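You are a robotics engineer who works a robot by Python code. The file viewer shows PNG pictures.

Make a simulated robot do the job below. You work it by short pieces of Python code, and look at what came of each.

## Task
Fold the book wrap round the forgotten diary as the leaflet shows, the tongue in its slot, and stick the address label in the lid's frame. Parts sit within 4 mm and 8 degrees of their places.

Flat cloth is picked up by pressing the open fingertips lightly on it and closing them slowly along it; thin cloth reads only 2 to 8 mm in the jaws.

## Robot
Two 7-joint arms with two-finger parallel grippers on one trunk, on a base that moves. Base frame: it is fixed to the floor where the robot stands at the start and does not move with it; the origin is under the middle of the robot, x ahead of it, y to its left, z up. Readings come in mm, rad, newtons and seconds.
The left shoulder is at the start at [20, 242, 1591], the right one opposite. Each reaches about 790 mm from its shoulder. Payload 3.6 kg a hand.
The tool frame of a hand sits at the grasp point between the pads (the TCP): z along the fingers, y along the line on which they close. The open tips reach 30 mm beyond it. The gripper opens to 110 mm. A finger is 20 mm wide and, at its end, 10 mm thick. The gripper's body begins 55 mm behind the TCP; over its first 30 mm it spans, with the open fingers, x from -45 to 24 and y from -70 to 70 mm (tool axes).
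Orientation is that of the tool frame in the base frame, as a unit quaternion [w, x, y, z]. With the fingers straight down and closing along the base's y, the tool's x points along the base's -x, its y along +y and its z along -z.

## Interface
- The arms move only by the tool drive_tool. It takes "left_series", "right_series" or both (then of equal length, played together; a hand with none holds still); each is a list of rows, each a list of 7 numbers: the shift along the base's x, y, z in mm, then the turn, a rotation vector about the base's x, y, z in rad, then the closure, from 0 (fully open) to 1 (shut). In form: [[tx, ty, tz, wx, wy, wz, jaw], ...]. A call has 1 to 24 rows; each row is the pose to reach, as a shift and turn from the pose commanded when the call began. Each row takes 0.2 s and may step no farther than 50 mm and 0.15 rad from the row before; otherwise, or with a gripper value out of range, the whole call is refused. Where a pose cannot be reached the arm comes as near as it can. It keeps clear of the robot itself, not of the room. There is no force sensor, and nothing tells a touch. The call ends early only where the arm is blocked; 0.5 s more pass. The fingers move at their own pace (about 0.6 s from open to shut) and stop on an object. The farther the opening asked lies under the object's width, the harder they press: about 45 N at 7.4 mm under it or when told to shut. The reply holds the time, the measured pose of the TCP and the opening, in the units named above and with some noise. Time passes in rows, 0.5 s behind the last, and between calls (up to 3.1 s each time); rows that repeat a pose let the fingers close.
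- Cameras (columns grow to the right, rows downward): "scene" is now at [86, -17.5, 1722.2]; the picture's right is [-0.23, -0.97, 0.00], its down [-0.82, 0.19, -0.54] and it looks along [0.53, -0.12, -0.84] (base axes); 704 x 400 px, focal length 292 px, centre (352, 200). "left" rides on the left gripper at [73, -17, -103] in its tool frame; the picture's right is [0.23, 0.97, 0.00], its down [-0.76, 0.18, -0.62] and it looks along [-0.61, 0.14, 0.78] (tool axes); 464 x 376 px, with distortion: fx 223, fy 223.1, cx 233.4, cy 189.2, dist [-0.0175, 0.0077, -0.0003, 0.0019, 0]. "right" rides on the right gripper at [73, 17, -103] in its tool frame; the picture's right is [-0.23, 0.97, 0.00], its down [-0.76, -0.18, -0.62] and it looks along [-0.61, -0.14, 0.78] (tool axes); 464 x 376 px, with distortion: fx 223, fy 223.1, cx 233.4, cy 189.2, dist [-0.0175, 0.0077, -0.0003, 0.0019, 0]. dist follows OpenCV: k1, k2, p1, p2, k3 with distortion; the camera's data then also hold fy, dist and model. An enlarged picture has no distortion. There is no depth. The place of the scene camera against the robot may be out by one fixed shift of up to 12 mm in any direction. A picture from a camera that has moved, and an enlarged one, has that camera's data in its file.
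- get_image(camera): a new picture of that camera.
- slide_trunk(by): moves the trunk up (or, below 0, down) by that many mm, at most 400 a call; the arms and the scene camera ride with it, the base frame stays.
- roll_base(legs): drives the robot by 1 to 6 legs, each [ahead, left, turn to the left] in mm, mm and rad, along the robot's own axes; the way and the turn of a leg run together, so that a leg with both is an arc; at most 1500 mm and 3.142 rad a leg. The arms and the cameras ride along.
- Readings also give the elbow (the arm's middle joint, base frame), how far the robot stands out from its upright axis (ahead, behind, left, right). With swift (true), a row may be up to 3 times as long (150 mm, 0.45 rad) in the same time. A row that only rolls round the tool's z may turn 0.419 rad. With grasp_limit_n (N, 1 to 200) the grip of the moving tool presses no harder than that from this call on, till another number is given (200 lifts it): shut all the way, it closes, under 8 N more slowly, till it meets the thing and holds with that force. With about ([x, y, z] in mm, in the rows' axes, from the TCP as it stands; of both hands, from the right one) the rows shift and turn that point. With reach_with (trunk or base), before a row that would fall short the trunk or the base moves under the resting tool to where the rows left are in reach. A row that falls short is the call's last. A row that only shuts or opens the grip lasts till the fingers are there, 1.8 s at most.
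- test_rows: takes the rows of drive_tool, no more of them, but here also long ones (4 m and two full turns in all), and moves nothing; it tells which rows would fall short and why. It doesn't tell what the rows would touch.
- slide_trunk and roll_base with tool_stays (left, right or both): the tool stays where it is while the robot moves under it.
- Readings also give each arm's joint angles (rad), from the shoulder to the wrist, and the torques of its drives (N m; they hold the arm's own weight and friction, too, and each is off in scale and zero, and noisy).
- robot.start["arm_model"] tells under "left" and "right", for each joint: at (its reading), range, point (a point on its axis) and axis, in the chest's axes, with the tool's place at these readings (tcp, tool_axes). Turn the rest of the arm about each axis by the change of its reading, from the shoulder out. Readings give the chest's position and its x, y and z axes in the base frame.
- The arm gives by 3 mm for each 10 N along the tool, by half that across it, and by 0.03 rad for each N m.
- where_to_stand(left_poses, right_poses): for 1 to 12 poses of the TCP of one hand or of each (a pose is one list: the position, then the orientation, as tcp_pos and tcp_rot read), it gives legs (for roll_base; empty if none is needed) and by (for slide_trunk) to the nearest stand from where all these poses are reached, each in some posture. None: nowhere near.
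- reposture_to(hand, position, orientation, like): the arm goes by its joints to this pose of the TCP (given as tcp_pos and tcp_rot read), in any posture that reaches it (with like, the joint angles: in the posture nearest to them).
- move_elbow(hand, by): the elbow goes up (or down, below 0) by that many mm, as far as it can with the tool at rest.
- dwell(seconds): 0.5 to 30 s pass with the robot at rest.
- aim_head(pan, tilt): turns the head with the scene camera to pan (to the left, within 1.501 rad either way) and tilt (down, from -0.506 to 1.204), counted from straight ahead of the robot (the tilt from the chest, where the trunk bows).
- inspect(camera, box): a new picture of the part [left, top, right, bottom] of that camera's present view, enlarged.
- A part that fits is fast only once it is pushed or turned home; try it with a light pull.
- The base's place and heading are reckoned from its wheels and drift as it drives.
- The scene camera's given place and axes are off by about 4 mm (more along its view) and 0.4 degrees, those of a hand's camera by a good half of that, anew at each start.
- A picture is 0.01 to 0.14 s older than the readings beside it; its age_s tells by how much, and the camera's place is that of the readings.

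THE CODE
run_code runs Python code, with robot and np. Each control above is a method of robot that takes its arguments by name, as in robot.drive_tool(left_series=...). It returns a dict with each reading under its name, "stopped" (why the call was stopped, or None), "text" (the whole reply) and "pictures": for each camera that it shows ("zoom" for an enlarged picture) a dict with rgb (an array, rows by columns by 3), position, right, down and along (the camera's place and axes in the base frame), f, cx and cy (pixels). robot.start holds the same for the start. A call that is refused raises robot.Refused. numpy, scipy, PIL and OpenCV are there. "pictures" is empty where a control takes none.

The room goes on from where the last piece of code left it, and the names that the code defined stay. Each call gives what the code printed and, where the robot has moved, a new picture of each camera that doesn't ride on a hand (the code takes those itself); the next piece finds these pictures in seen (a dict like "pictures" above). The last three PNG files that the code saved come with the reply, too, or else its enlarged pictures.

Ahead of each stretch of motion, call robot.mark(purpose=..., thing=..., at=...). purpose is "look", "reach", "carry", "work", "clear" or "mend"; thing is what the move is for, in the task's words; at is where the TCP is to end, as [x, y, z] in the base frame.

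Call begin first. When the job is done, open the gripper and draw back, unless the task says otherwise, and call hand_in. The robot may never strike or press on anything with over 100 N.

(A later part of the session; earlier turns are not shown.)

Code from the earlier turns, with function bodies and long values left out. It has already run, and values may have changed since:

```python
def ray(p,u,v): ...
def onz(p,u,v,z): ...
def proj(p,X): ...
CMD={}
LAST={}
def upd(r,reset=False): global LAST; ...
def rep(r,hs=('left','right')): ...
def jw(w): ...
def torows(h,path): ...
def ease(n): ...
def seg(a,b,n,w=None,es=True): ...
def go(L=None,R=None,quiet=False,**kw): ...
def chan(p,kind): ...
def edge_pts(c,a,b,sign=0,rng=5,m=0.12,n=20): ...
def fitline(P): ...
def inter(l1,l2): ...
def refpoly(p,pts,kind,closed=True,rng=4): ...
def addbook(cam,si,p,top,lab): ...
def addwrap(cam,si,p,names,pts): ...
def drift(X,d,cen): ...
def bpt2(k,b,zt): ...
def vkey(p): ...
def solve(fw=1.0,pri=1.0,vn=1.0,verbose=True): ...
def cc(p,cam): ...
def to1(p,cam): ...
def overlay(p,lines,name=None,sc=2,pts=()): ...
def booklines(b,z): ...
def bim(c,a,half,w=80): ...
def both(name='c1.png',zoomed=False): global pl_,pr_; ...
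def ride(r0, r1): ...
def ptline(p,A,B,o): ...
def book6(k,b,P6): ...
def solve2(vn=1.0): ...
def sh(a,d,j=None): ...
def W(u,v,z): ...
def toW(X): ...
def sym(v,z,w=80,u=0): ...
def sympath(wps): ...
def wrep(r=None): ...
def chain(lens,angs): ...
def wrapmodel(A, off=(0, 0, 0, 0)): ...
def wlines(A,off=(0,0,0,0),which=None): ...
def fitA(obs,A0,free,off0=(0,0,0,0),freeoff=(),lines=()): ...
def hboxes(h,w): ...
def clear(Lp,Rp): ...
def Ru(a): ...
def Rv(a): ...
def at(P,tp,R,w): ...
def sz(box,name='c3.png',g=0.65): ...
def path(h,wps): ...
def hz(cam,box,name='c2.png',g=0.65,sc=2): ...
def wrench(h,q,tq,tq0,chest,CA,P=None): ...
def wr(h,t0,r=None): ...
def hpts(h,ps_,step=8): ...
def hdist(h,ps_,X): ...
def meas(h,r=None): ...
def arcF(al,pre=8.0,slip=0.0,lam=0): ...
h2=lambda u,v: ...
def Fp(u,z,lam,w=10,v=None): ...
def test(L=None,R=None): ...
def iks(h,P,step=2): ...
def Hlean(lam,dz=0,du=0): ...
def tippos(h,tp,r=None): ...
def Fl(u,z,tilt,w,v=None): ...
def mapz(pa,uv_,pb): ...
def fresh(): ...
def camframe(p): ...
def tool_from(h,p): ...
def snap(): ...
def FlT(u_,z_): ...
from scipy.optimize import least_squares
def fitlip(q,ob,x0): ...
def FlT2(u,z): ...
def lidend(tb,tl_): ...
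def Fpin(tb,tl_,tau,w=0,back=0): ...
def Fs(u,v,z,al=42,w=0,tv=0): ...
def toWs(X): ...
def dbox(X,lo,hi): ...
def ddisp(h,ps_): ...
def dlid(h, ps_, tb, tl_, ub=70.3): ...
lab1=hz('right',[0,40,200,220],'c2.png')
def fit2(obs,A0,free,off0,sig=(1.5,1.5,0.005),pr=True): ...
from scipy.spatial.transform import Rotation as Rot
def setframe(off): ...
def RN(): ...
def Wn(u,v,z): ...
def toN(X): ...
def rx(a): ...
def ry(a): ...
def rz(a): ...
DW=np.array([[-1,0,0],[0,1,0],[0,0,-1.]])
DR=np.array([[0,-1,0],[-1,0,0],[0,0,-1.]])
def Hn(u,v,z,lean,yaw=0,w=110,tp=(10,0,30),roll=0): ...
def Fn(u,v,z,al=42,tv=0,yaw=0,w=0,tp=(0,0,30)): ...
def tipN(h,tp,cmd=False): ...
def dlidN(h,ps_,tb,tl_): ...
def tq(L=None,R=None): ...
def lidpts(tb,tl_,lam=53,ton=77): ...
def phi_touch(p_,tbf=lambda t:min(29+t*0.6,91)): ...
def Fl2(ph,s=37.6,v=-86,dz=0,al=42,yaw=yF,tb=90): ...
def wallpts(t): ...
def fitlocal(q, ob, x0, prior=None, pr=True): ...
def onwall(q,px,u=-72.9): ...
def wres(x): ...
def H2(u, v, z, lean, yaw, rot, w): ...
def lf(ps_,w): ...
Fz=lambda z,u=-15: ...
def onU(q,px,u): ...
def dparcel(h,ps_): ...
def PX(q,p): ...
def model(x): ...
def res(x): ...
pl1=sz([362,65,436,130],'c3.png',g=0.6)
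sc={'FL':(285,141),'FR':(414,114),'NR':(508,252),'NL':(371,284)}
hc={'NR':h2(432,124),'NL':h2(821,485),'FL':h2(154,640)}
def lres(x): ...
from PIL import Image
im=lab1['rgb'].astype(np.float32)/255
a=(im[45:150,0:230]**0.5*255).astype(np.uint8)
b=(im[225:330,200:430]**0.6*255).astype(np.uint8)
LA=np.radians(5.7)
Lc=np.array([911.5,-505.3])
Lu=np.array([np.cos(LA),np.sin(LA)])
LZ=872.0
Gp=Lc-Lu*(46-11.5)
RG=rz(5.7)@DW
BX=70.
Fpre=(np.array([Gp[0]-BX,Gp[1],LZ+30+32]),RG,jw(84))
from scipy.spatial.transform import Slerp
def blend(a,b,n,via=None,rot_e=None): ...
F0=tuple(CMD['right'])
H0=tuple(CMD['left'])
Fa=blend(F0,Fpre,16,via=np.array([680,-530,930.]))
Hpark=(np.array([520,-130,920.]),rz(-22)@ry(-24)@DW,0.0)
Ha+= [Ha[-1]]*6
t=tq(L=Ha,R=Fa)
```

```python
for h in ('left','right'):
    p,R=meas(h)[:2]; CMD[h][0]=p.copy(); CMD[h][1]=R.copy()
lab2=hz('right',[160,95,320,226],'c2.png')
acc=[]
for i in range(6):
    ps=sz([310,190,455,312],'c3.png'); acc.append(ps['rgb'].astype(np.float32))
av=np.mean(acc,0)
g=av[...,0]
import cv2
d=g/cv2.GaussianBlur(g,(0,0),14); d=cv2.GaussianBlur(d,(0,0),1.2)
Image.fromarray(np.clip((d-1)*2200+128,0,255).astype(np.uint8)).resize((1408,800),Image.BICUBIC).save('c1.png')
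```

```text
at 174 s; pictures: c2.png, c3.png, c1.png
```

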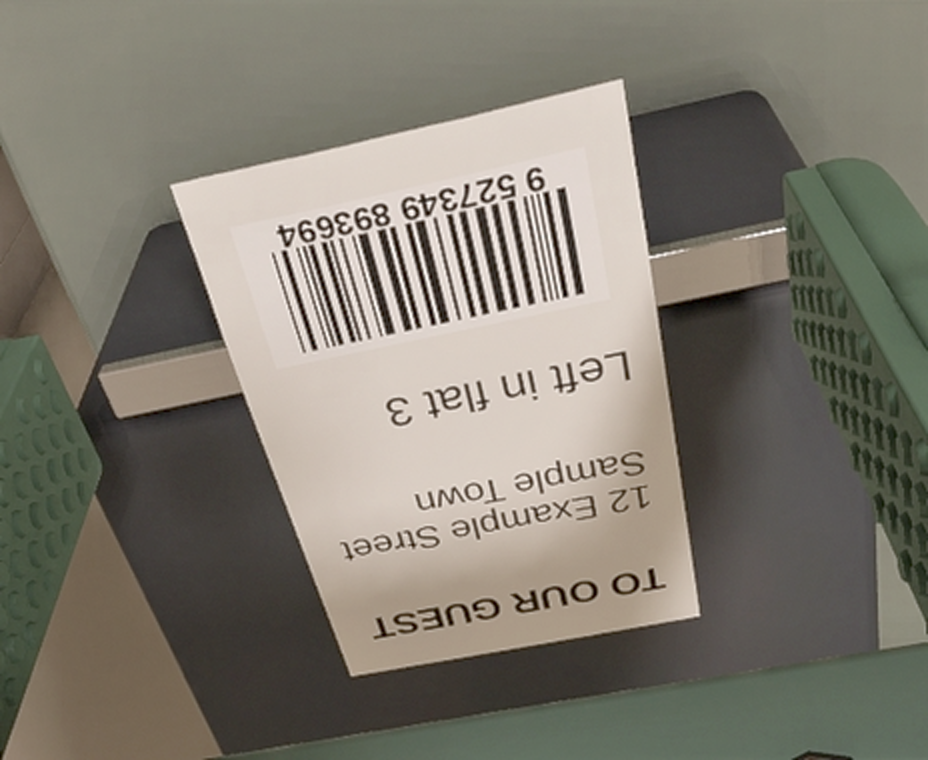

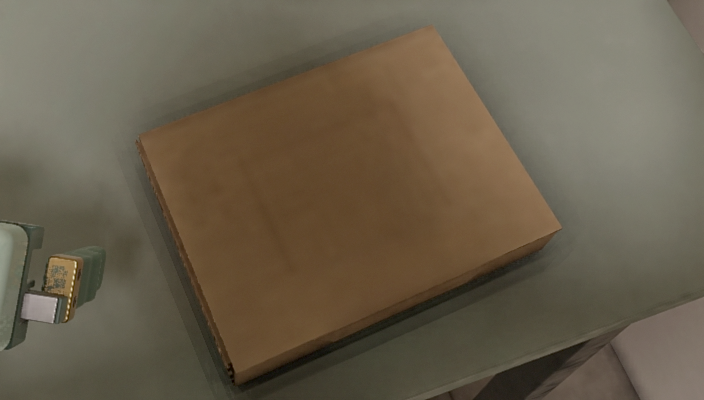

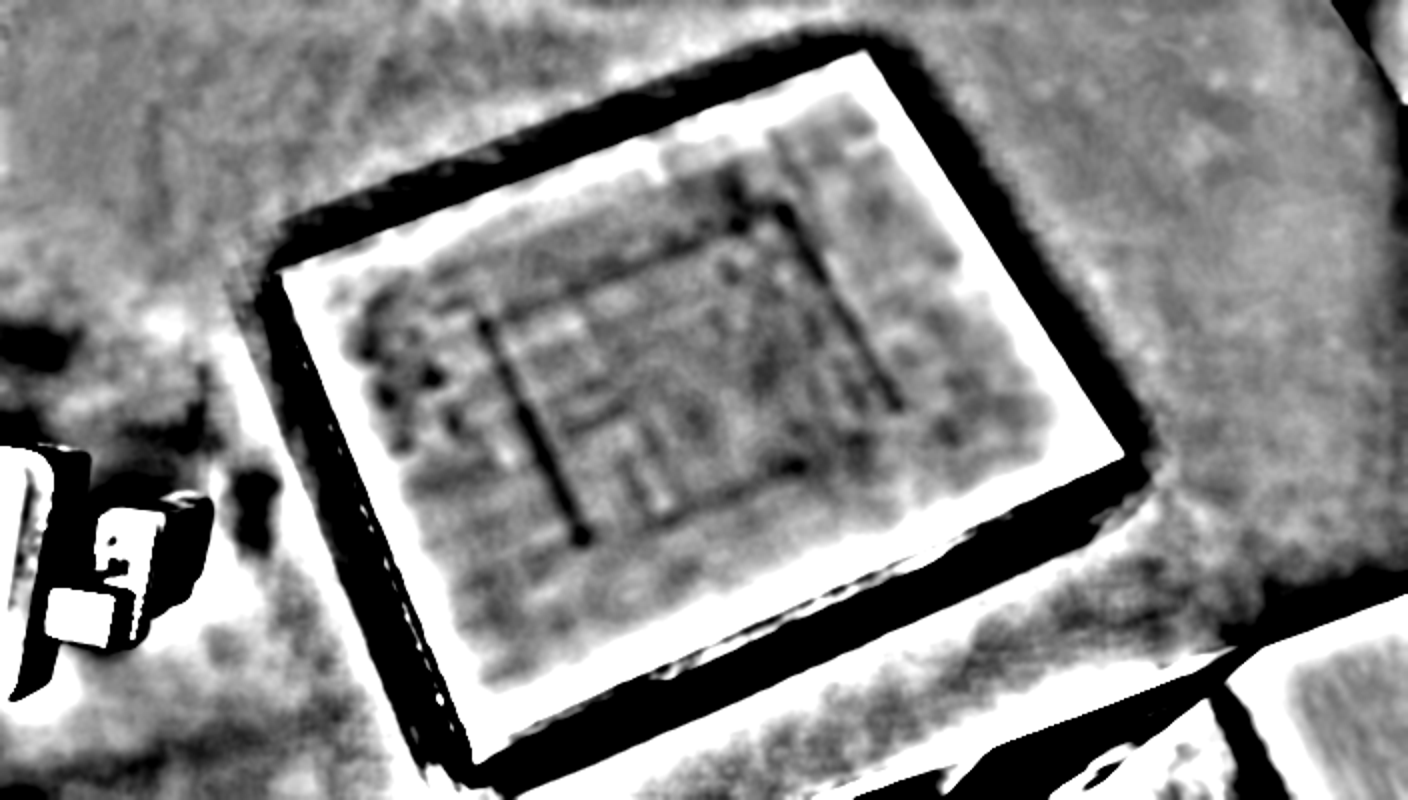

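```python
src=np.float32([[280,272],[866,50],[1124,456],[474,764]]); dst=np.float32([[74.45,99.6],[74.45,-99.6],[-74.45,-99.6],[-74.45,99.6]])
Hm=cv2.getPerspectiveTransform(src,dst)
fr=cv2.perspectiveTransform(np.float32([[[482,318],[782,203],[902,412],[586,546]]]),Hm)[0]; print(fr.round(1),fr.mean(0))
LC=np.array([onz(ps,*h2(*p_),842) for p_ in src]); print(LC.round(1),LC.mean(0).round(1))
print(np.linalg.norm(LC[0]-LC[1]),np.linalg.norm(LC[1]-LC[2]),np.linalg.norm(LC[2]-LC[3]),np.linalg.norm(LC[3]-LC[0]))
dv=(LC[0]-LC[1]+LC[3]-LC[2]); print('yaw',np.degrees(np.arctan2(-dv[0],dv[1])))
def rect(p,c,yaw,z,hu=80,hv=105,k=5):
    us=np.arange(hu,-hu,-1/k); vs=np.arange(hv,-hv,-1/k); U,V=np.meshgrid(us,vs,indexing='ij')
    X=np.stack([c[0]+U*np.cos(yaw)-V*np.sin(yaw),c[1]+U*np.sin(yaw)+V*np.cos(yaw),U*0+z],-1)-np.array(p['position'])
    zz=X@np.array(p['along']); mx=p['cx']+p['f']*(X@np.array(p['right']))/zz; my=p['cy']+p['f']*(X@np.array(p['down']))/zz
    return cv2.remap(p['rgb'].astype(np.float32),mx.astype(np.float32),my.astype(np.float32),cv2.INTER_CUBIC)
yawP=np.arctan2(-dv[0],dv[1]); cP=LC.mean(0)
acc=[]
for i in range(10):
    j=i%5-2
    p_=sz([340+j,215+(i//5),425+j,280+(i//5)],'c3.png'); acc.append(rect(p_,cP,yawP,842,50,70,8))
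av=np.mean(acc,0); g=av[...,0]; m=(g>5).astype(np.float32)
d=g/np.maximum(cv2.GaussianBlur(g,(0,0),30)/np.maximum(cv2.GaussianBlur(m,(0,0),30),1e-3),1); d=cv2.GaussianBlur(d,(0,0),1.5)
Image.fromarray(np.clip((d-1)*1600+128,0,255).astype(np.uint8)).save('c1.png')
```

```text
[[ 37.3  50.9]
 [ 35.8 -47.9]
 [-37.4 -47.9]
 [-35.7  50.8]] [-0.01414108  1.4616823 ]
[[ 675.8 -226.1  842. ]
 [ 711.9 -421.2  842. ]
 [ 566.2 -447.6  842. ]
 [ 525.9 -251.6  842. ]] [ 620.  -336.6  842. ]
198.41464129378227 148.12982796487884 200.10732364392274 152.07580108945734
yaw 11.0611594478027
at 174 s; pictures: c3.png, c1.png
```

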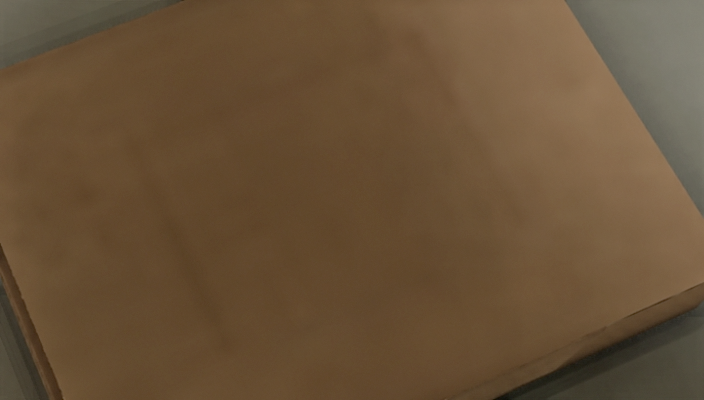

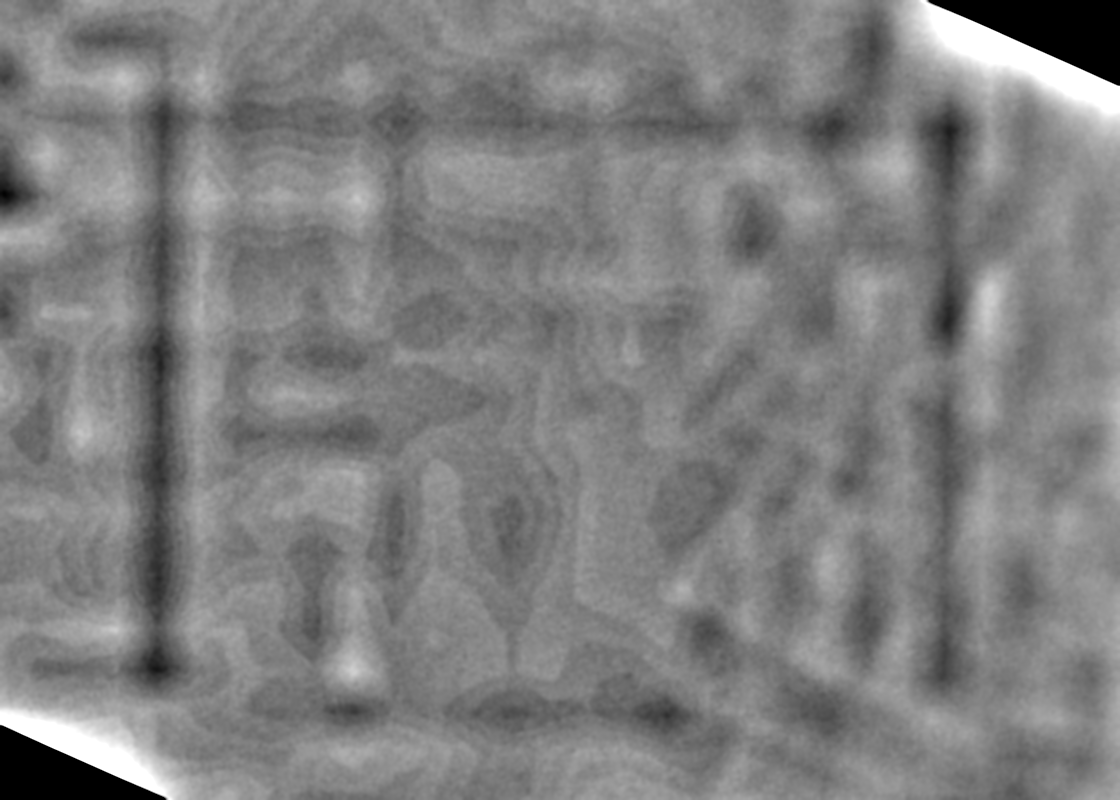

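```python
acc=[]
for i in range(10):
    j=i%5-2
    p_=sz([312+j,192+(i//5),452+j,310+(i//5)],'c3.png'); acc.append(rect(p_,cP,yawP,842,85,110,5))
av=np.mean(acc,0); Image.fromarray(np.clip((av/255)**0.6*255,0,255).astype(np.uint8)).save('c1.png')
g=av[...,0]; us=np.arange(85,-85,-0.2); vs=np.arange(110,-110,-0.2)
pv=g[(np.abs(us)<30)].mean(0); pu=g[:,np.abs(vs)<42].mean(1)
from scipy.ndimage import gaussian_filter1d as gf
def dips(p,x,lo,hi):
    d=gf(p,3)-gf(p,25); m=(x>lo)&(x<hi); return x[m][d[m].argmin()].round(1),d[m].min().round(2)
def edge(p,x,lo,hi):
    d=np.abs(np.gradient(gf(p,1.5))); m=(x>lo)&(x<hi); return x[m][d[m].argmax()].round(1)
print('frame v',dips(pv,vs,40,60),dips(pv,vs,-60,-40),'u',dips(pu,us,28,45),dips(pu,us,-45,-28))
rb=av[...,0]-av[...,1]
print('lid v',edge(pv,vs,94,101.5),edge(rb[np.abs(us)<30].mean(0),vs,-106,-94),'u',edge(rb[:,np.abs(vs)<42].mean(1),us,68,82),edge(g[:,(np.abs(vs)>60)&(np.abs(vs)<90)].mean(1),us,-80,-68))
# label
hc2={'NR':h2(171,185),'NL':h2(624,79),'FL':h2(700,616),'FR':h2(351,676)}
def lres2(x,both_=True):
    c=np.array(x[:3]); R=rz(x[3]); r=[]
    P={k:c+R@np.array([a*x[4]/2,b*x[5]/2,0]) for k,(a,b) in {'FL':(1,1),'FR':(1,-1),'NR':(-1,-1),'NL':(-1,1)}.items()}
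    for k,v in hc2.items(): r+=list((np.array(proj(lab2,P[k]))-np.array(v))/lab2['f']*170/0.2)
    for k,v in hc.items(): r+=list((np.array(proj(lab1,P[k]+np.array([x[6],x[7],x[8]])))-np.array(v))/lab1['f']*100/0.4)
    for k,v in sc.items(): r+=list((np.array(proj(pl1,P[k]+np.array([x[9],x[10],0])))-v)/pl1['f']*800/0.4)
    r+=[x[6]/2,x[7]/2,x[8]/1.5,x[9]/3,x[10]/3]
    return np.array(r)
s=least_squares(lres2,[913,-507,871,5,93,60,0,0,0,0,0]); print(s.x.round(2)); print(lres2(s.x).round(1))
for z in (869,871,873): 
    Q={k:onz(lab2,*v,z) for k,v in hc2.items()}; print(z,{k:v[:2].round(1).tolist() for k,v in Q.items()},np.linalg.norm(Q['NR']-Q['NL']).round(1),np.linalg.norm(Q['FR']-Q['FL']).round(1),np.linalg.norm(Q['NR']-Q['FR']).round(1),np.linalg.norm(Q['NL']-Q['FL']).round(1))
```

```text
code187:6: RuntimeWarning: invalid value encountered in power
  av=np.mean(acc,0); Image.fromarray(np.clip((av/255)**0.6*255,0,255).astype(np.uint8)).save('c1.png')
code187:6: RuntimeWarning: invalid value encountered in cast
  av=np.mean(acc,0); Image.fromarray(np.clip((av/255)**0.6*255,0,255).astype(np.uint8)).save('c1.png')
frame v (np.float64(50.2), np.float32(-2.29)) (np.float64(-48.0), np.float32(-2.12)) u (np.float64(35.0), np.float32(-1.16)) (np.float64(-39.0), np.float32(-1.01))
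lid v 99.4 -99.8 u 76.2 -73.8
[ 912.78 -503.11  872.58    5.67   91.65   60.47   -1.21   -0.6    -0.14   -1.21   -3.01]
[-1.4  0.3  0.8  0.3 -0.3 -0.3  0.9 -0.6  0.8  1.1  1.   0.6 -3.1 -3.5 -2.3  2.4 -0.4  1.1  1.7 -1.6  0.7 -1.6 -0.6 -0.3 -0.1 -0.4 -1. ]
869 {'NR': [871.5, -538.4], 'NL': [865.4, -477.3], 'FL': [958.8, -467.8], 'FR': [964.9, -529.7]} 61.4 62.2 93.8 93.9
871 {'NR': [870.8, -537.8], 'NL': [864.7, -477.5], 'FL': [956.9, -468.2], 'FR': [963.1, -529.3]} 60.6 61.4 92.7 92.8
873 {'NR': [870.0, -537.3], 'NL': [864.0, -477.7], 'FL': [955.1, -468.5], 'FR': [961.2, -528.8]} 59.9 60.7 91.6 91.6
at 174 s; pictures: c3.png, c1.png
```

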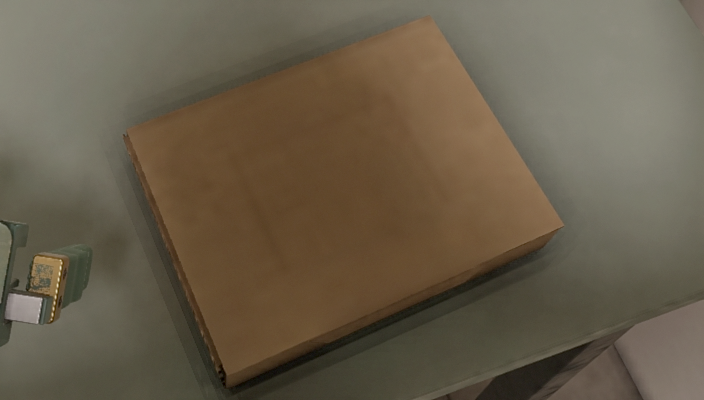

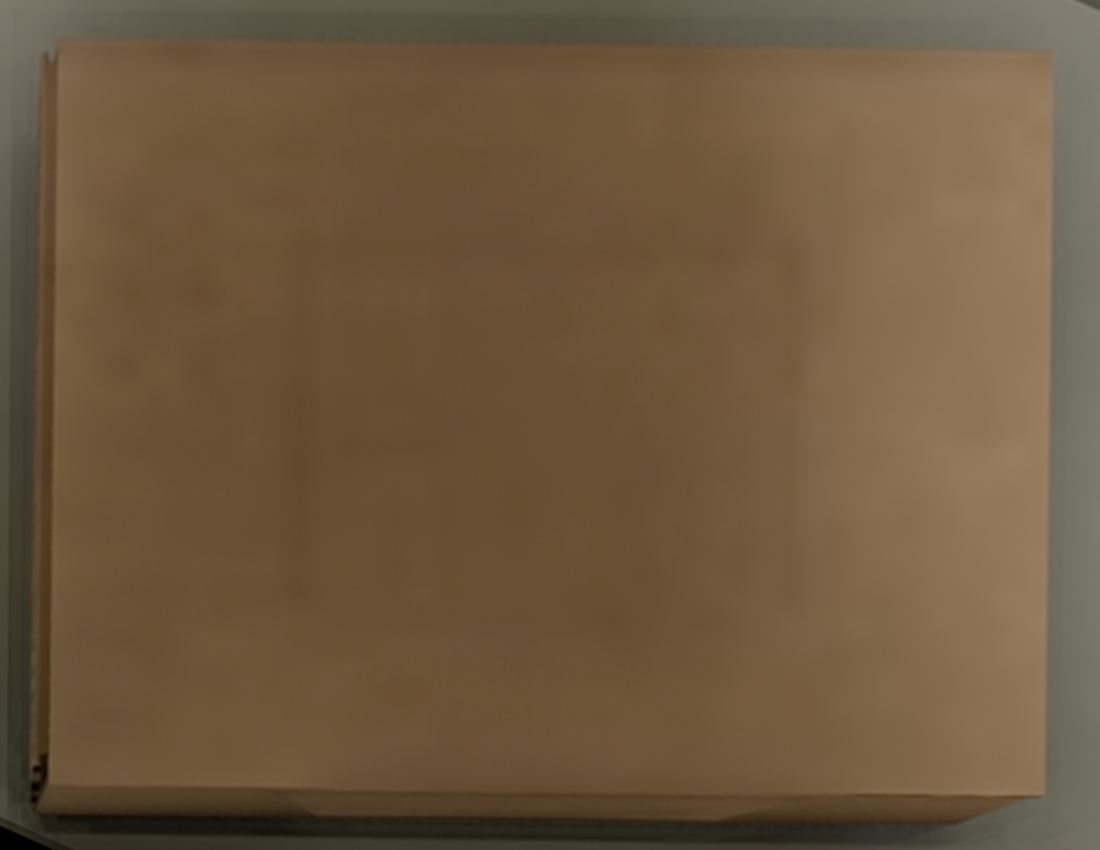

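```python
def camtool(q,h='right'):
    # tool pose implied by the picture's camera data
    return tool_from(h,q)
tp_,tR_=camtool(lab2)[:2]; print(tp_.round(1),meas('right')[0])
def intool(q,px,z,T):
    d=np.array(ray(q,*px)); d=d if d.ndim==1 else d[1]
    o=T[1].T@(np.array(q['position'])-T[0]); dd=T[1].T@d; t=(z-o[2])/dd[2]; return (o+t*dd).round(1)
T=(tp_,tR_); w_=LAST['right_grip_width']; print(w_)
for nm,px in (('R +x',(40,337)),('R -x',(101,468)),('L +x',(783,176))): print(nm,intool(lab2,h2(*px),30,T),intool(lab2,h2(*px),29,T))
zt=tp_[2]-872.4
for k,v in hc2.items(): print(k,intool(lab2,v,zt,T))
print('bar',intool(lab2,h2(100,374),zt+0.5,T),intool(lab2,h2(784,232),zt+0.5,T))
```

```text
[ 881.3 -504.9  932.3] [ 880.  -507.3  932.5]
84.1
R +x [ 10.7 -43.9  30. ] [ 11.2 -43.4  29. ]
R -x [ -8.4 -44.   30. ] [ -7.8 -43.5  29. ]
L +x [10.9 41.8 30. ] [11.4 41.6 29. ]
NR [ 14.  -31.4  59.9]
NL [14.3 28.7 59.9]
FL [-78.   29.2  59.9]
FR [-78.3 -31.8  59.9]
bar [-11.2 -51.7  60.4] [-11.3  47.1  60.4]
at 174 s; pictures: none, as the robot has not moved
```

```python
F0=tuple(CMD['right']); xs=F0[1][:,0]
Fd=[(F0[0]+xs*1.5*a+np.array([0,0,-dz]),F0[1],jw(w)) for a,dz,w in [(0.5,13,79),(1,26,74),(1,33.5,72)]]
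print(tq(R=Fd))
robot.mark(purpose='reach',thing='address label',at=[float(x) for x in Fd[-1][0]])
r=go(R=Fd)
lab3=hz('right',[150,90,330,237],'c2.png')
pl2=sz([368,85,448,155],'c3.png')
```

```text
every row is in reach
t 176.1 stopped None base [269.5, -216.8, 0.003] chest [312.7, -221.4, 1224.7] out [667.0, 306.0, 467.0, 411.0]
  right [ 878.1 -509.5  898.4] dev [-0.4 -2.1 -0.6] rot dev [-0.     0.002  0.   ] w 71.8 elb [592.2, -558.9, 1077.5] 
      q [1.105, 0.372, -0.663, 0.922, 1.454, -2.087, 0.857] tq [16.84, 2.87, 4.12, 4.47, -0.04, 0.01, 0.05]
at 176 s; pictures: scene, c2.png, c3.png
```

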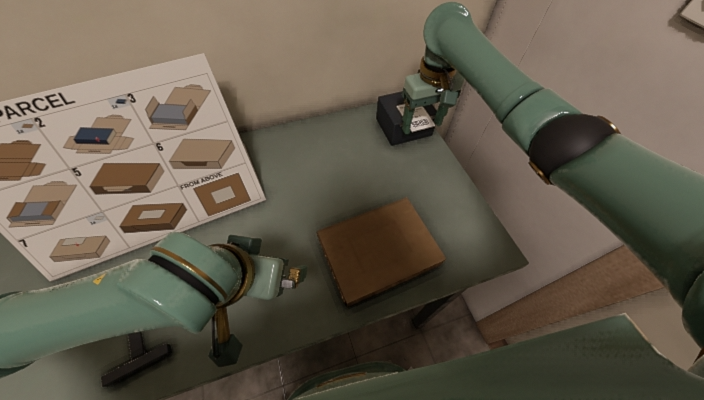

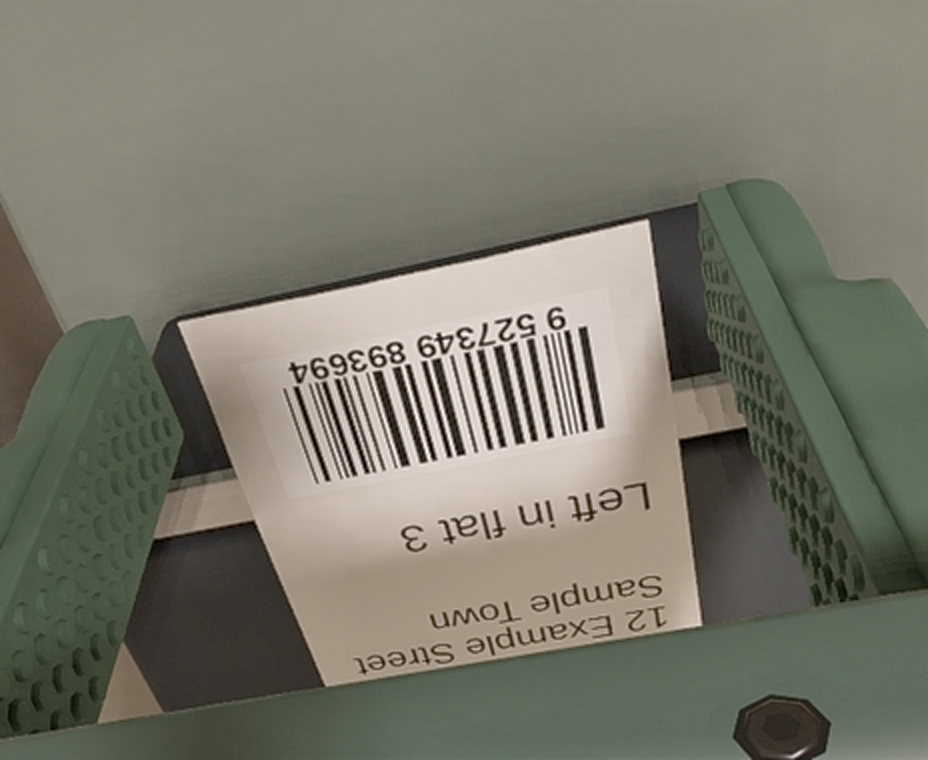

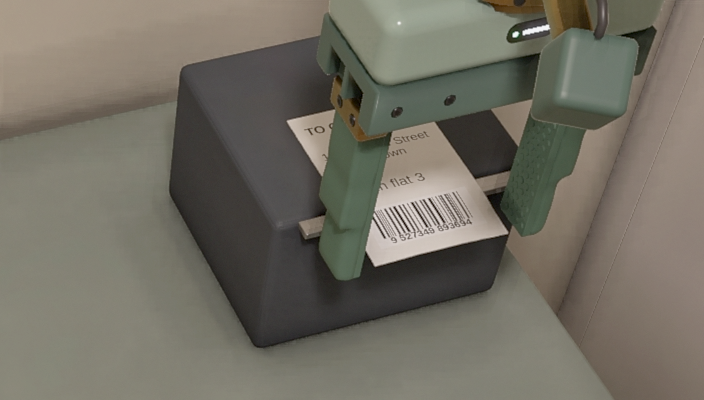

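```python
T3=camtool(lab3)[:2]; print(T3[0].round(1),T[0].round(1))
for nm,px in (('R +x',(133,317)),('R -x',(183,436)),('L +x',(699,193))): print(nm,intool(lab3,h2(*px),30,T3))
for z in (23,25,26,27,29):
    a=intool(lab3,h2(178,323),z,T3); b=intool(lab3,h2(649,220),z,T3); print(z,a,b,round(np.linalg.norm(a-b),1))
for dz in (32,33,34,35):
    # label plane from the change of its width between the two pictures
    def f(z): 
        a=intool(lab3,h2(178,323),z,T3); b=intool(lab3,h2(649,220),z,T3); c=intool(lab2,hc2['NR'],z+dz,T); d=intool(lab2,hc2['NL'],z+dz,T); return np.linalg.norm(a-b)-np.linalg.norm(c-d)
    print(dz,[(z,round(f(z),2)) for z in (20,23,26,29,32)])
```

```text
[ 878.4 -507.7  898.2] [ 881.3 -504.9  932.3]
R +x [ 10.7 -37.5  30. ]
R -x [ -8.5 -37.9  30. ]
L +x [11.1 36.  30. ]
23 [ 11.9 -29.5  23. ] [12.3 29.  23. ] 58.5
25 [ 11.  -30.3  25. ] [11.3 29.2 25. ] 59.5
26 [ 10.5 -30.6  26. ] [10.9 29.3 26. ] 59.9
27 [ 10. -31.  27.] [10.4 29.4 27. ] 60.4
29 [  9.  -31.7  29. ] [ 9.4 29.6 29. ] 61.3
32 [(20, np.float64(-0.1)), (23, np.float64(0.2)), (26, np.float64(0.5)), (29, np.float64(0.7)), (32, np.float64(0.9))]
33 [(20, np.float64(-0.5)), (23, np.float64(-0.2)), (26, np.float64(0.1)), (29, np.float64(0.4)), (32, np.float64(0.6))]
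34 [(20, np.float64(-0.8)), (23, np.float64(-0.6)), (26, np.float64(-0.3)), (29, np.float64(0.0)), (32, np.float64(0.3))]
35 [(20, np.float64(-1.2)), (23, np.float64(-0.9)), (26, np.float64(-0.7)), (29, np.float64(-0.4)), (32, np.float64(-0.1))]
at 176 s; pictures: none, as the robot has not moved
```

```python
F0=tuple(CMD['right'])
r=go(R=[(F0[0],F0[1],jw(55))],grasp_limit_n=9)
lab4=hz('right',[150,90,330,237],'c2.png')
pl2=sz([368,85,448,155],'c3.png')
```

```text
t 178.0 stopped None base [269.5, -216.8, 0.001] chest [312.6, -221.5, 1224.7] out [667.0, 306.0, 467.0, 411.0]
  right [ 878.5 -509.2  898.7] dev [-0.  -1.8 -0.3] rot dev [ 0.002 -0.002 -0.   ] w 59.9 elb [596.4, -558.6, 1076.3] 
      q [1.105, 0.37, -0.663, 0.922, 1.452, -2.084, 0.855] tq [16.99, 2.88, 3.83, 4.5, -0.25, 0.09, 0.06]
at 178 s; pictures: scene, c2.png, c3.png
```

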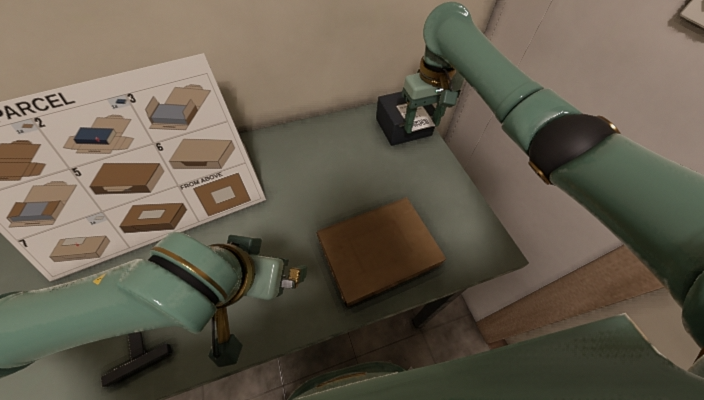

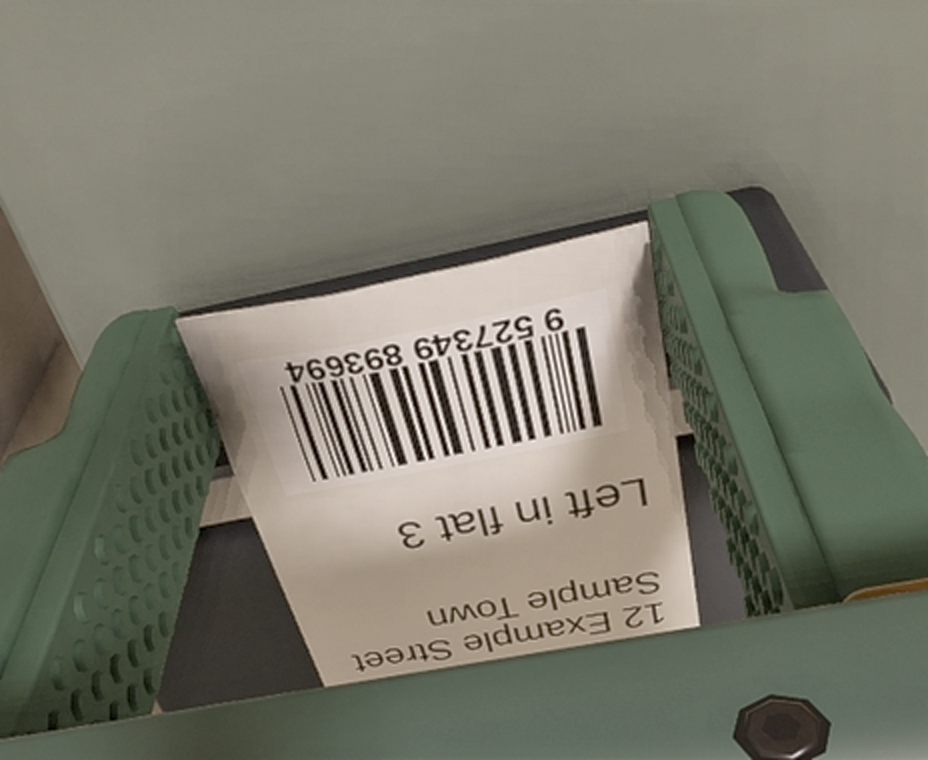

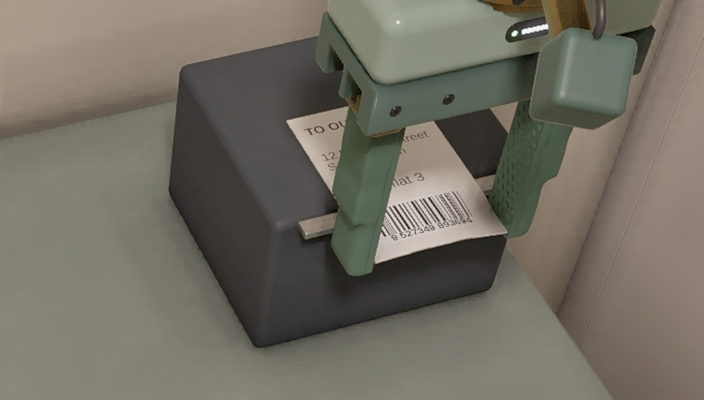

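```python
xs=F0[1][:,0]; up=np.array([0,0,1.])
G0=F0[0].copy(); RGm=F0[1].copy()
robot.mark(purpose='carry',thing='address label',at=[626.,-371.,873.])
r=go(R=[(G0,RGm,jw(58.2))],grasp_limit_n=9,quiet=True); print(LAST['right_grip_width'])
r=go(R=[(G0+xs*1.5+up*2.5,RGm,jw(58.2)),(G0+xs*4+up*5,RGm,jw(58.2))])
lab4=hz('right',[150,90,330,237],'c2.png')
pl2=sz([368,85,448,155],'c3.png')
```

```text
59.9
t 179.9 stopped None base [269.6, -216.8, 0.003] chest [312.8, -221.4, 1224.7] out [663.0, 306.0, 467.0, 416.0]
  right [ 875.  -507.8  904.3] dev [0.5 0.  0.3] rot dev [ 0.    -0.002  0.002] w 57.9 elb [590.1, -565.0, 1075.0] 
      q [1.094, 0.386, -0.66, 0.965, 1.477, -2.117, 0.89] tq [17.14, 2.11, 4.25, 3.93, -0.01, -0.06, 0.02]
at 181 s; pictures: scene, c2.png, c3.png
```

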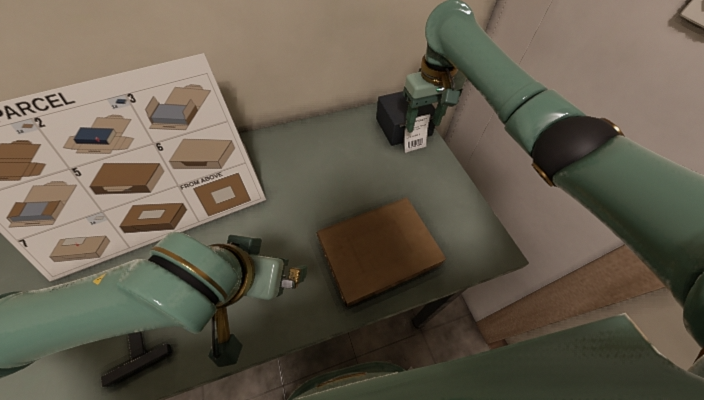

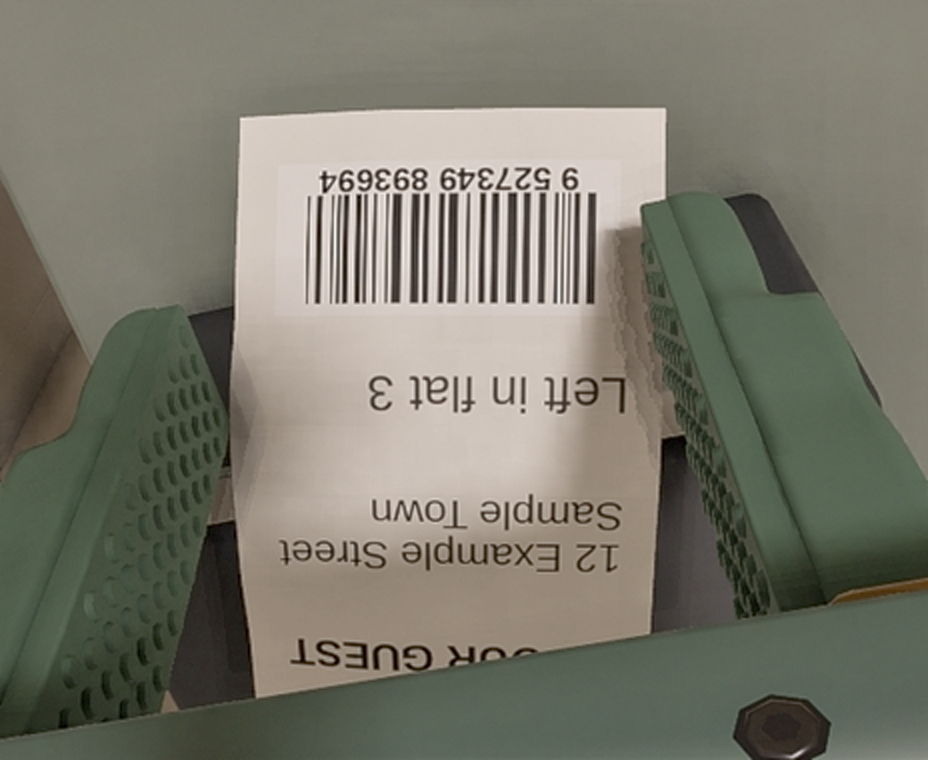

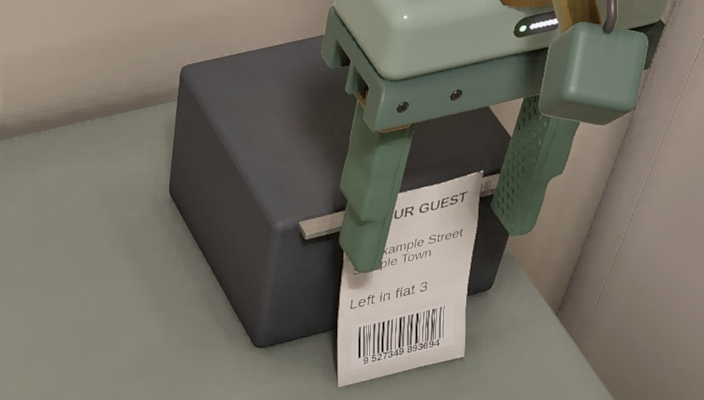

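```python
lab5=hz('right',[150,90,330,237],'c2.png')
pl3=sz([385,100,450,160],'c3.png')
print(LAST['time'])
```

```text
179.9
at 181 s; pictures: c2.png, c3.png
```

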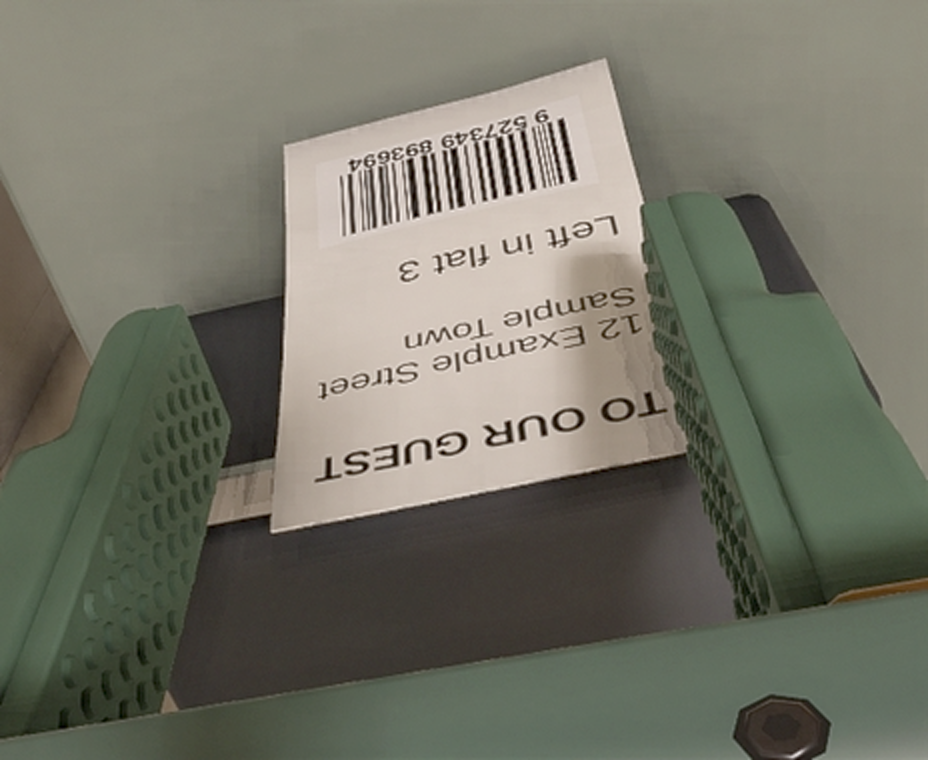

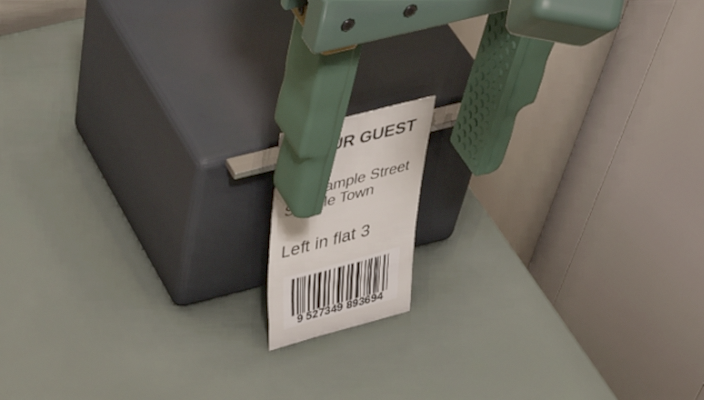

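```python
def tri2(o):
    A_=np.zeros((3,3)); b_=np.zeros(3); rs=[]
    for q,px in o:
        d=np.array(ray(q,*px)); d=d if d.ndim==1 else d[1]; d=d/np.linalg.norm(d); P_=np.eye(3)-np.outer(d,d); A_+=P_; b_+=P_@np.array(q['position']); rs.append((P_,np.array(q['position'])))
    X=np.linalg.solve(A_,b_); return X,[round(float(np.linalg.norm(P_@(X-c))),1) for P_,c in rs]
# scene offset against the hand camera from the earlier label fit
pl3c=dict(pl3); pl3c['position']=np.array(pl3['position'])+np.array([1.2,3.0,0])
pts={'NR':((285,146),(410,311)),'NL':((605,58),(270,349)),'FR':((271,533),(435,96)),'bar9':((541,117),(298,319)),'bar4':((352,165),(380,296)),'3':((408,271),(366,231)),'T':((325,470),(412,126)),'L':((610,224),(285,253))}
X5={}
for k,(a,b) in pts.items():
    X,e=tri2([(lab5,h2(*a)),(pl3c,b)]); X5[k]=X; print(k,X.round(1),e)
print(np.linalg.norm(X5['NR']-X5['NL']),np.linalg.norm(X5['NR']-X5['FR']))
print(meas('right')[0])
```

```text
NR [ 876.1 -534.   797.3] [0.6, 0.6]
NL [ 867.8 -474.4  798.9] [0.8, 0.8]
FR [ 900.7 -532.9  881.7] [0.5, 0.5]
bar9 [ 874.4 -486.7  805.5] [0.8, 0.8]
bar4 [ 878.3 -521.   806. ] [0.9, 0.9]
3 [ 886.3 -511.8  834.4] [0.6, 0.6]
T [ 897.5 -525.2  872.2] [0.5, 0.5]
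L [ 882.3 -478.7  834.4] [0.4, 0.4]
60.179595566803265 87.87043354688055
[ 875.  -507.8  904.3]
at 181 s; pictures: none, as the robot has not moved
```

```python
F0=tuple(CMD['right'])
RP=rz(6)@ry(6)@DR
Lu6=rz(6)[:,0]
head=np.array([897.0,-503.0,0])
tipP=head-Lu6*9+np.array([0,0,899.])
Fh=at(tipP,np.array([0,0,30.]),RP,42)
Fup=(F0[0]+np.array([-3,0,14.]),F0[1],F0[2]); Fup2=(F0[0]+np.array([-3,0,27.]),F0[1],F0[2])
Fy=blend(Fup2,Fh,12,via=(Fup2[0]+Fh[0])/2+np.array([0,0,4.]))
steps=[np.linalg.norm(Rot.from_matrix(b[1]@a[1].T).as_rotvec()) for a,b in zip([Fup2]+Fy,Fy)]; print(max(steps))
if max(steps)>0.149: Fy=blend(Fup2,Fh,14,via=(Fup2[0]+Fh[0])/2+np.array([0,0,4.]))
Fg=at(tipP-np.array([0,0,22.]),np.array([0,0,30.]),RP,42)
print(tq(R=[Fup,Fup2]+Fy+[Fg])); iks('right',Fy+[Fg],4)
print([round(hpts('right',p_)[:,2].min(),1) for p_ in Fy])
```

```text
0.16385465940847932
every row is in reach
0 [ 1.12  0.4  -0.65  1.01  1.56 -2.23  0.91] 0.0 elb [ 593. -568. 1084.] wr [ 874. -509. 1121.]
4 [ 1.16  0.37 -0.65  0.92  1.56 -2.23  0.43] 0.0 elb [ 601. -558. 1093.] wr [ 885. -509. 1122.]
8 [ 1.22  0.32 -0.67  0.77  1.54 -2.21 -0.19] 0.0 elb [ 612. -543. 1107.] wr [ 899. -507. 1121.]
12 [ 1.27  0.27 -0.69  0.64  1.5  -2.17 -0.69] 0.0 elb [ 621. -528. 1120.] wr [ 910. -502. 1118.]
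14 [ 1.27  0.24 -0.72  0.55  1.43 -2.05 -0.86] 0.0 elb [ 623. -519. 1119.] wr [ 911. -502. 1096.]
[np.float64(900.9), np.float64(901.0), np.float64(900.9), np.float64(900.8), np.float64(900.6), np.float64(900.3), np.float64(899.8), np.float64(899.3), np.float64(898.7), np.float64(898.0), np.float64(897.4), np.float64(896.8), np.float64(896.2), np.float64(895.8)]
at 181 s; pictures: scene
```

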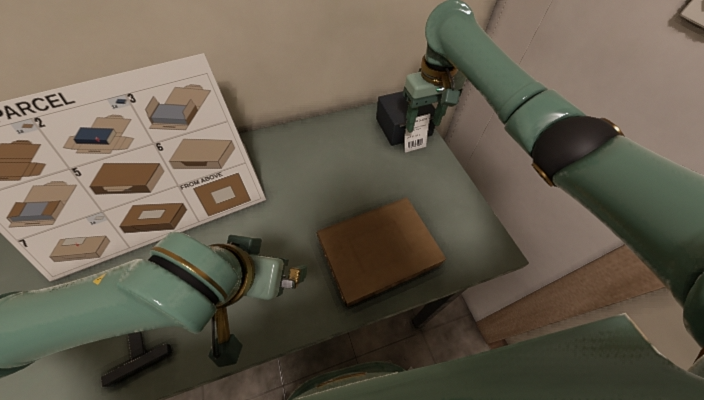

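```python
robot.mark(purpose='mend',thing='address label',at=[float(x) for x in Fg[0]])
r=go(R=[Fup,Fup2]+Fy,grasp_limit_n=25)
lab6=hz('right',[150,60,320,200],'c2.png')
pl3=sz([385,100,450,160],'c3.png')
```

```text
t 185.2 stopped None base [269.6, -216.8, 0.003] chest [312.8, -221.5, 1224.7] out [702.0, 306.0, 467.0, 385.0]
  right [ 892.7 -504.5  932. ] dev [ 1.5 -0.9  3.2] rot dev [ 0.009 -0.002  0.003] w 41.7 elb [620.0, -525.3, 1123.7] 
      q [1.283, 0.264, -0.682, 0.623, 1.491, -2.166, -0.777] tq [17.78, 2.02, 2.98, 4.56, -0.09, -0.05, 0.07]
at 185 s; pictures: scene, c2.png, c3.png
```

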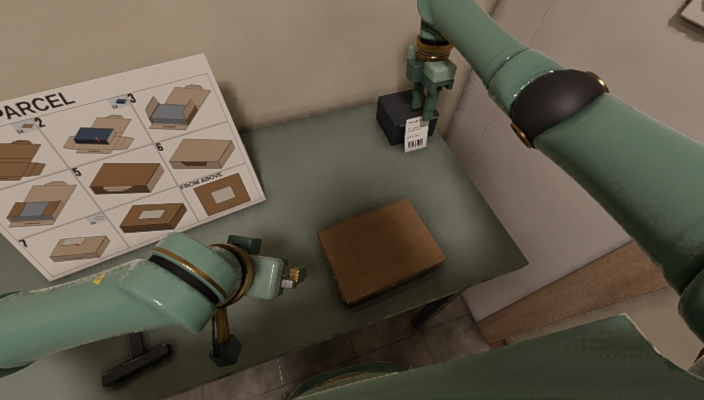

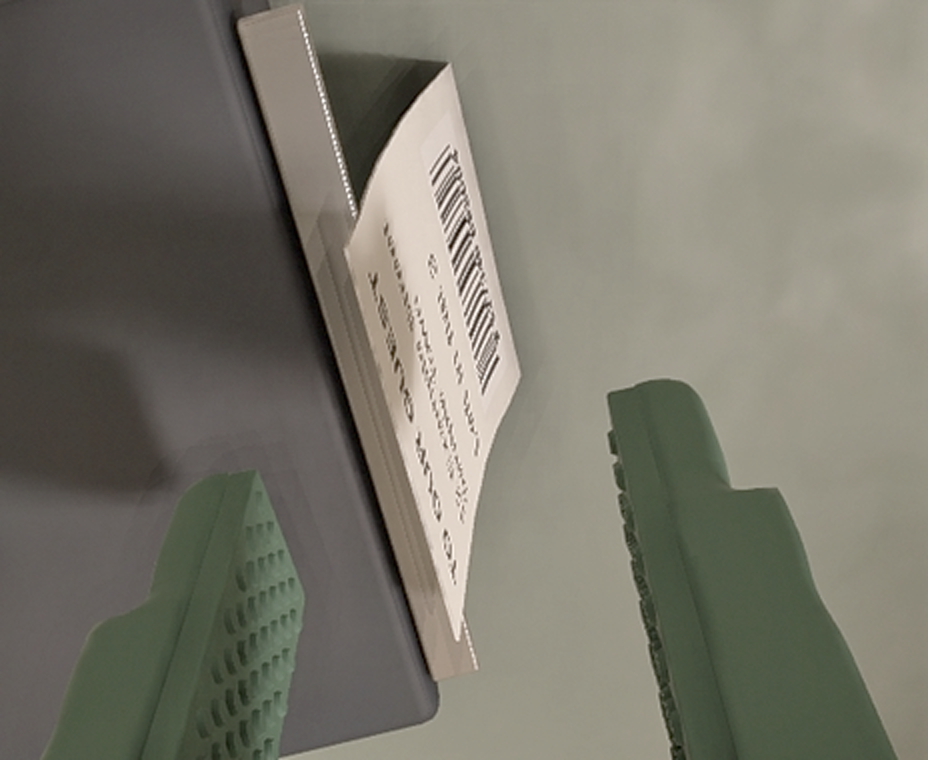

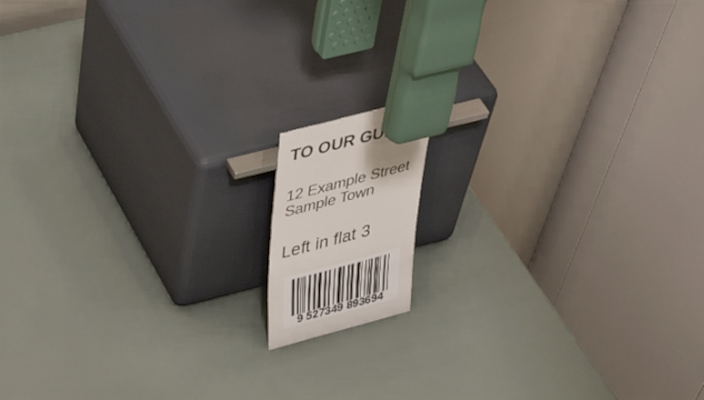

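```python
pl3c=dict(pl3); pl3c['position']=np.array(pl3['position'])+np.array([1.2,3.0,0])
X6={}
for k,o in {'FR':[(lab6,h2(345,248)),(lab5,h2(271,533)),(pl3c,(435,96))],'FL':[(lab6,h2(458,641)),(pl3c,(280,132))],'NR':[(lab6,h2(449,63)),(lab5,h2(285,146)),(pl3c,(410,311))],'NL':[(lab6,h2(521,374)),(lab5,h2(605,58)),(pl3c,(270,349))],'barRF':[(lab6,h2(302,5)),(pl3c,(489,111))],'barLF':[(lab6,h2(478,669)),(pl3c,(233,173))],'barLB':[(lab6,h2(438,681)),(pl3c,(226,160))]}.items():
    X6[k],e=tri2(o); print(k,X6[k].round(1),e)
T6=camtool(lab6)[:2]; print(T6[0].round(1),meas('right')[0])
for k in X6: print(k,(T6[1].T@(X6[k]-T6[0])).round(1))
for nm,px in (('far +x',(258,471)),('far -x',(304,602)),('near +x',(609,392))): print(nm,intool(lab6,h2(*px),30,T6))
```

```text
FR [ 895.1 -530.9  887.1] [1.6, 0.8, 1.6]
FL [ 888.5 -471.   886.9] [1.7, 1.7]
NR [ 873.8 -533.6  800. ] [1.8, 0.9, 1.5]
NL [ 866.3 -474.7  800.3] [1.7, 0.6, 1.7]
barRF [ 895.4 -554.7  874.7] [1.9, 1.9]
barLF [ 885.8 -455.3  873.6] [1.9, 1.9]
barLB [ 892.6 -454.6  873.9] [1.6, 1.6]
[ 888.4 -502.6  931.8] [ 892.7 -504.5  932. ]
FR [29.  -8.2 44.1]
FL [-31.3  -8.1  44.4]
NR [ 29.7   4.2 132.8]
NL [-29.6   5.4 132.9]
barRF [52.8 -7.2 56.5]
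barLF [-47.2  -8.5  57.8]
barLB [-47.1 -15.2  56.9]
far +x [ 10.7 -22.5  30. ]
far -x [ -8.9 -22.9  30. ]
near +x [11.2 20.9 30. ]
at 185 s; pictures: none, as the robot has not moved
```

```python
F0=tuple(CMD['right']); Rr_=F0[1]
Fd=[(F0[0]+Rr_@np.array([-2*a,-2.5*a,dz]),Rr_,jw(w)) for a,dz,w in [(0.6,10,34),(1,20,28),(1,24.3,24)]]
print(tq(R=Fd))
r=go(R=Fd)
lab7=hz('right',[170,70,300,190],'c2.png')
pl3=sz([395,100,440,140],'c3.png')
```

```text
every row is in reach
t 186.2 stopped None base [269.5, -216.8, 0.003] chest [310.7, -220.6, 1224.3] out [702.0, 306.0, 467.0, 382.0]
  right [ 890.6 -501.9  907.9] dev [-0.3 -0.3  3.5] rot dev [0.008 0.001 0.003] w 26.5 elb [620.9, -515.3, 1121.2] 
      q [1.281, 0.23, -0.703, 0.524, 1.421, -2.047, -0.874] tq [17.96, 1.28, 2.45, 4.02, -0.19, 0.1, 0.03]
at 186 s; pictures: scene, c2.png, c3.png
```

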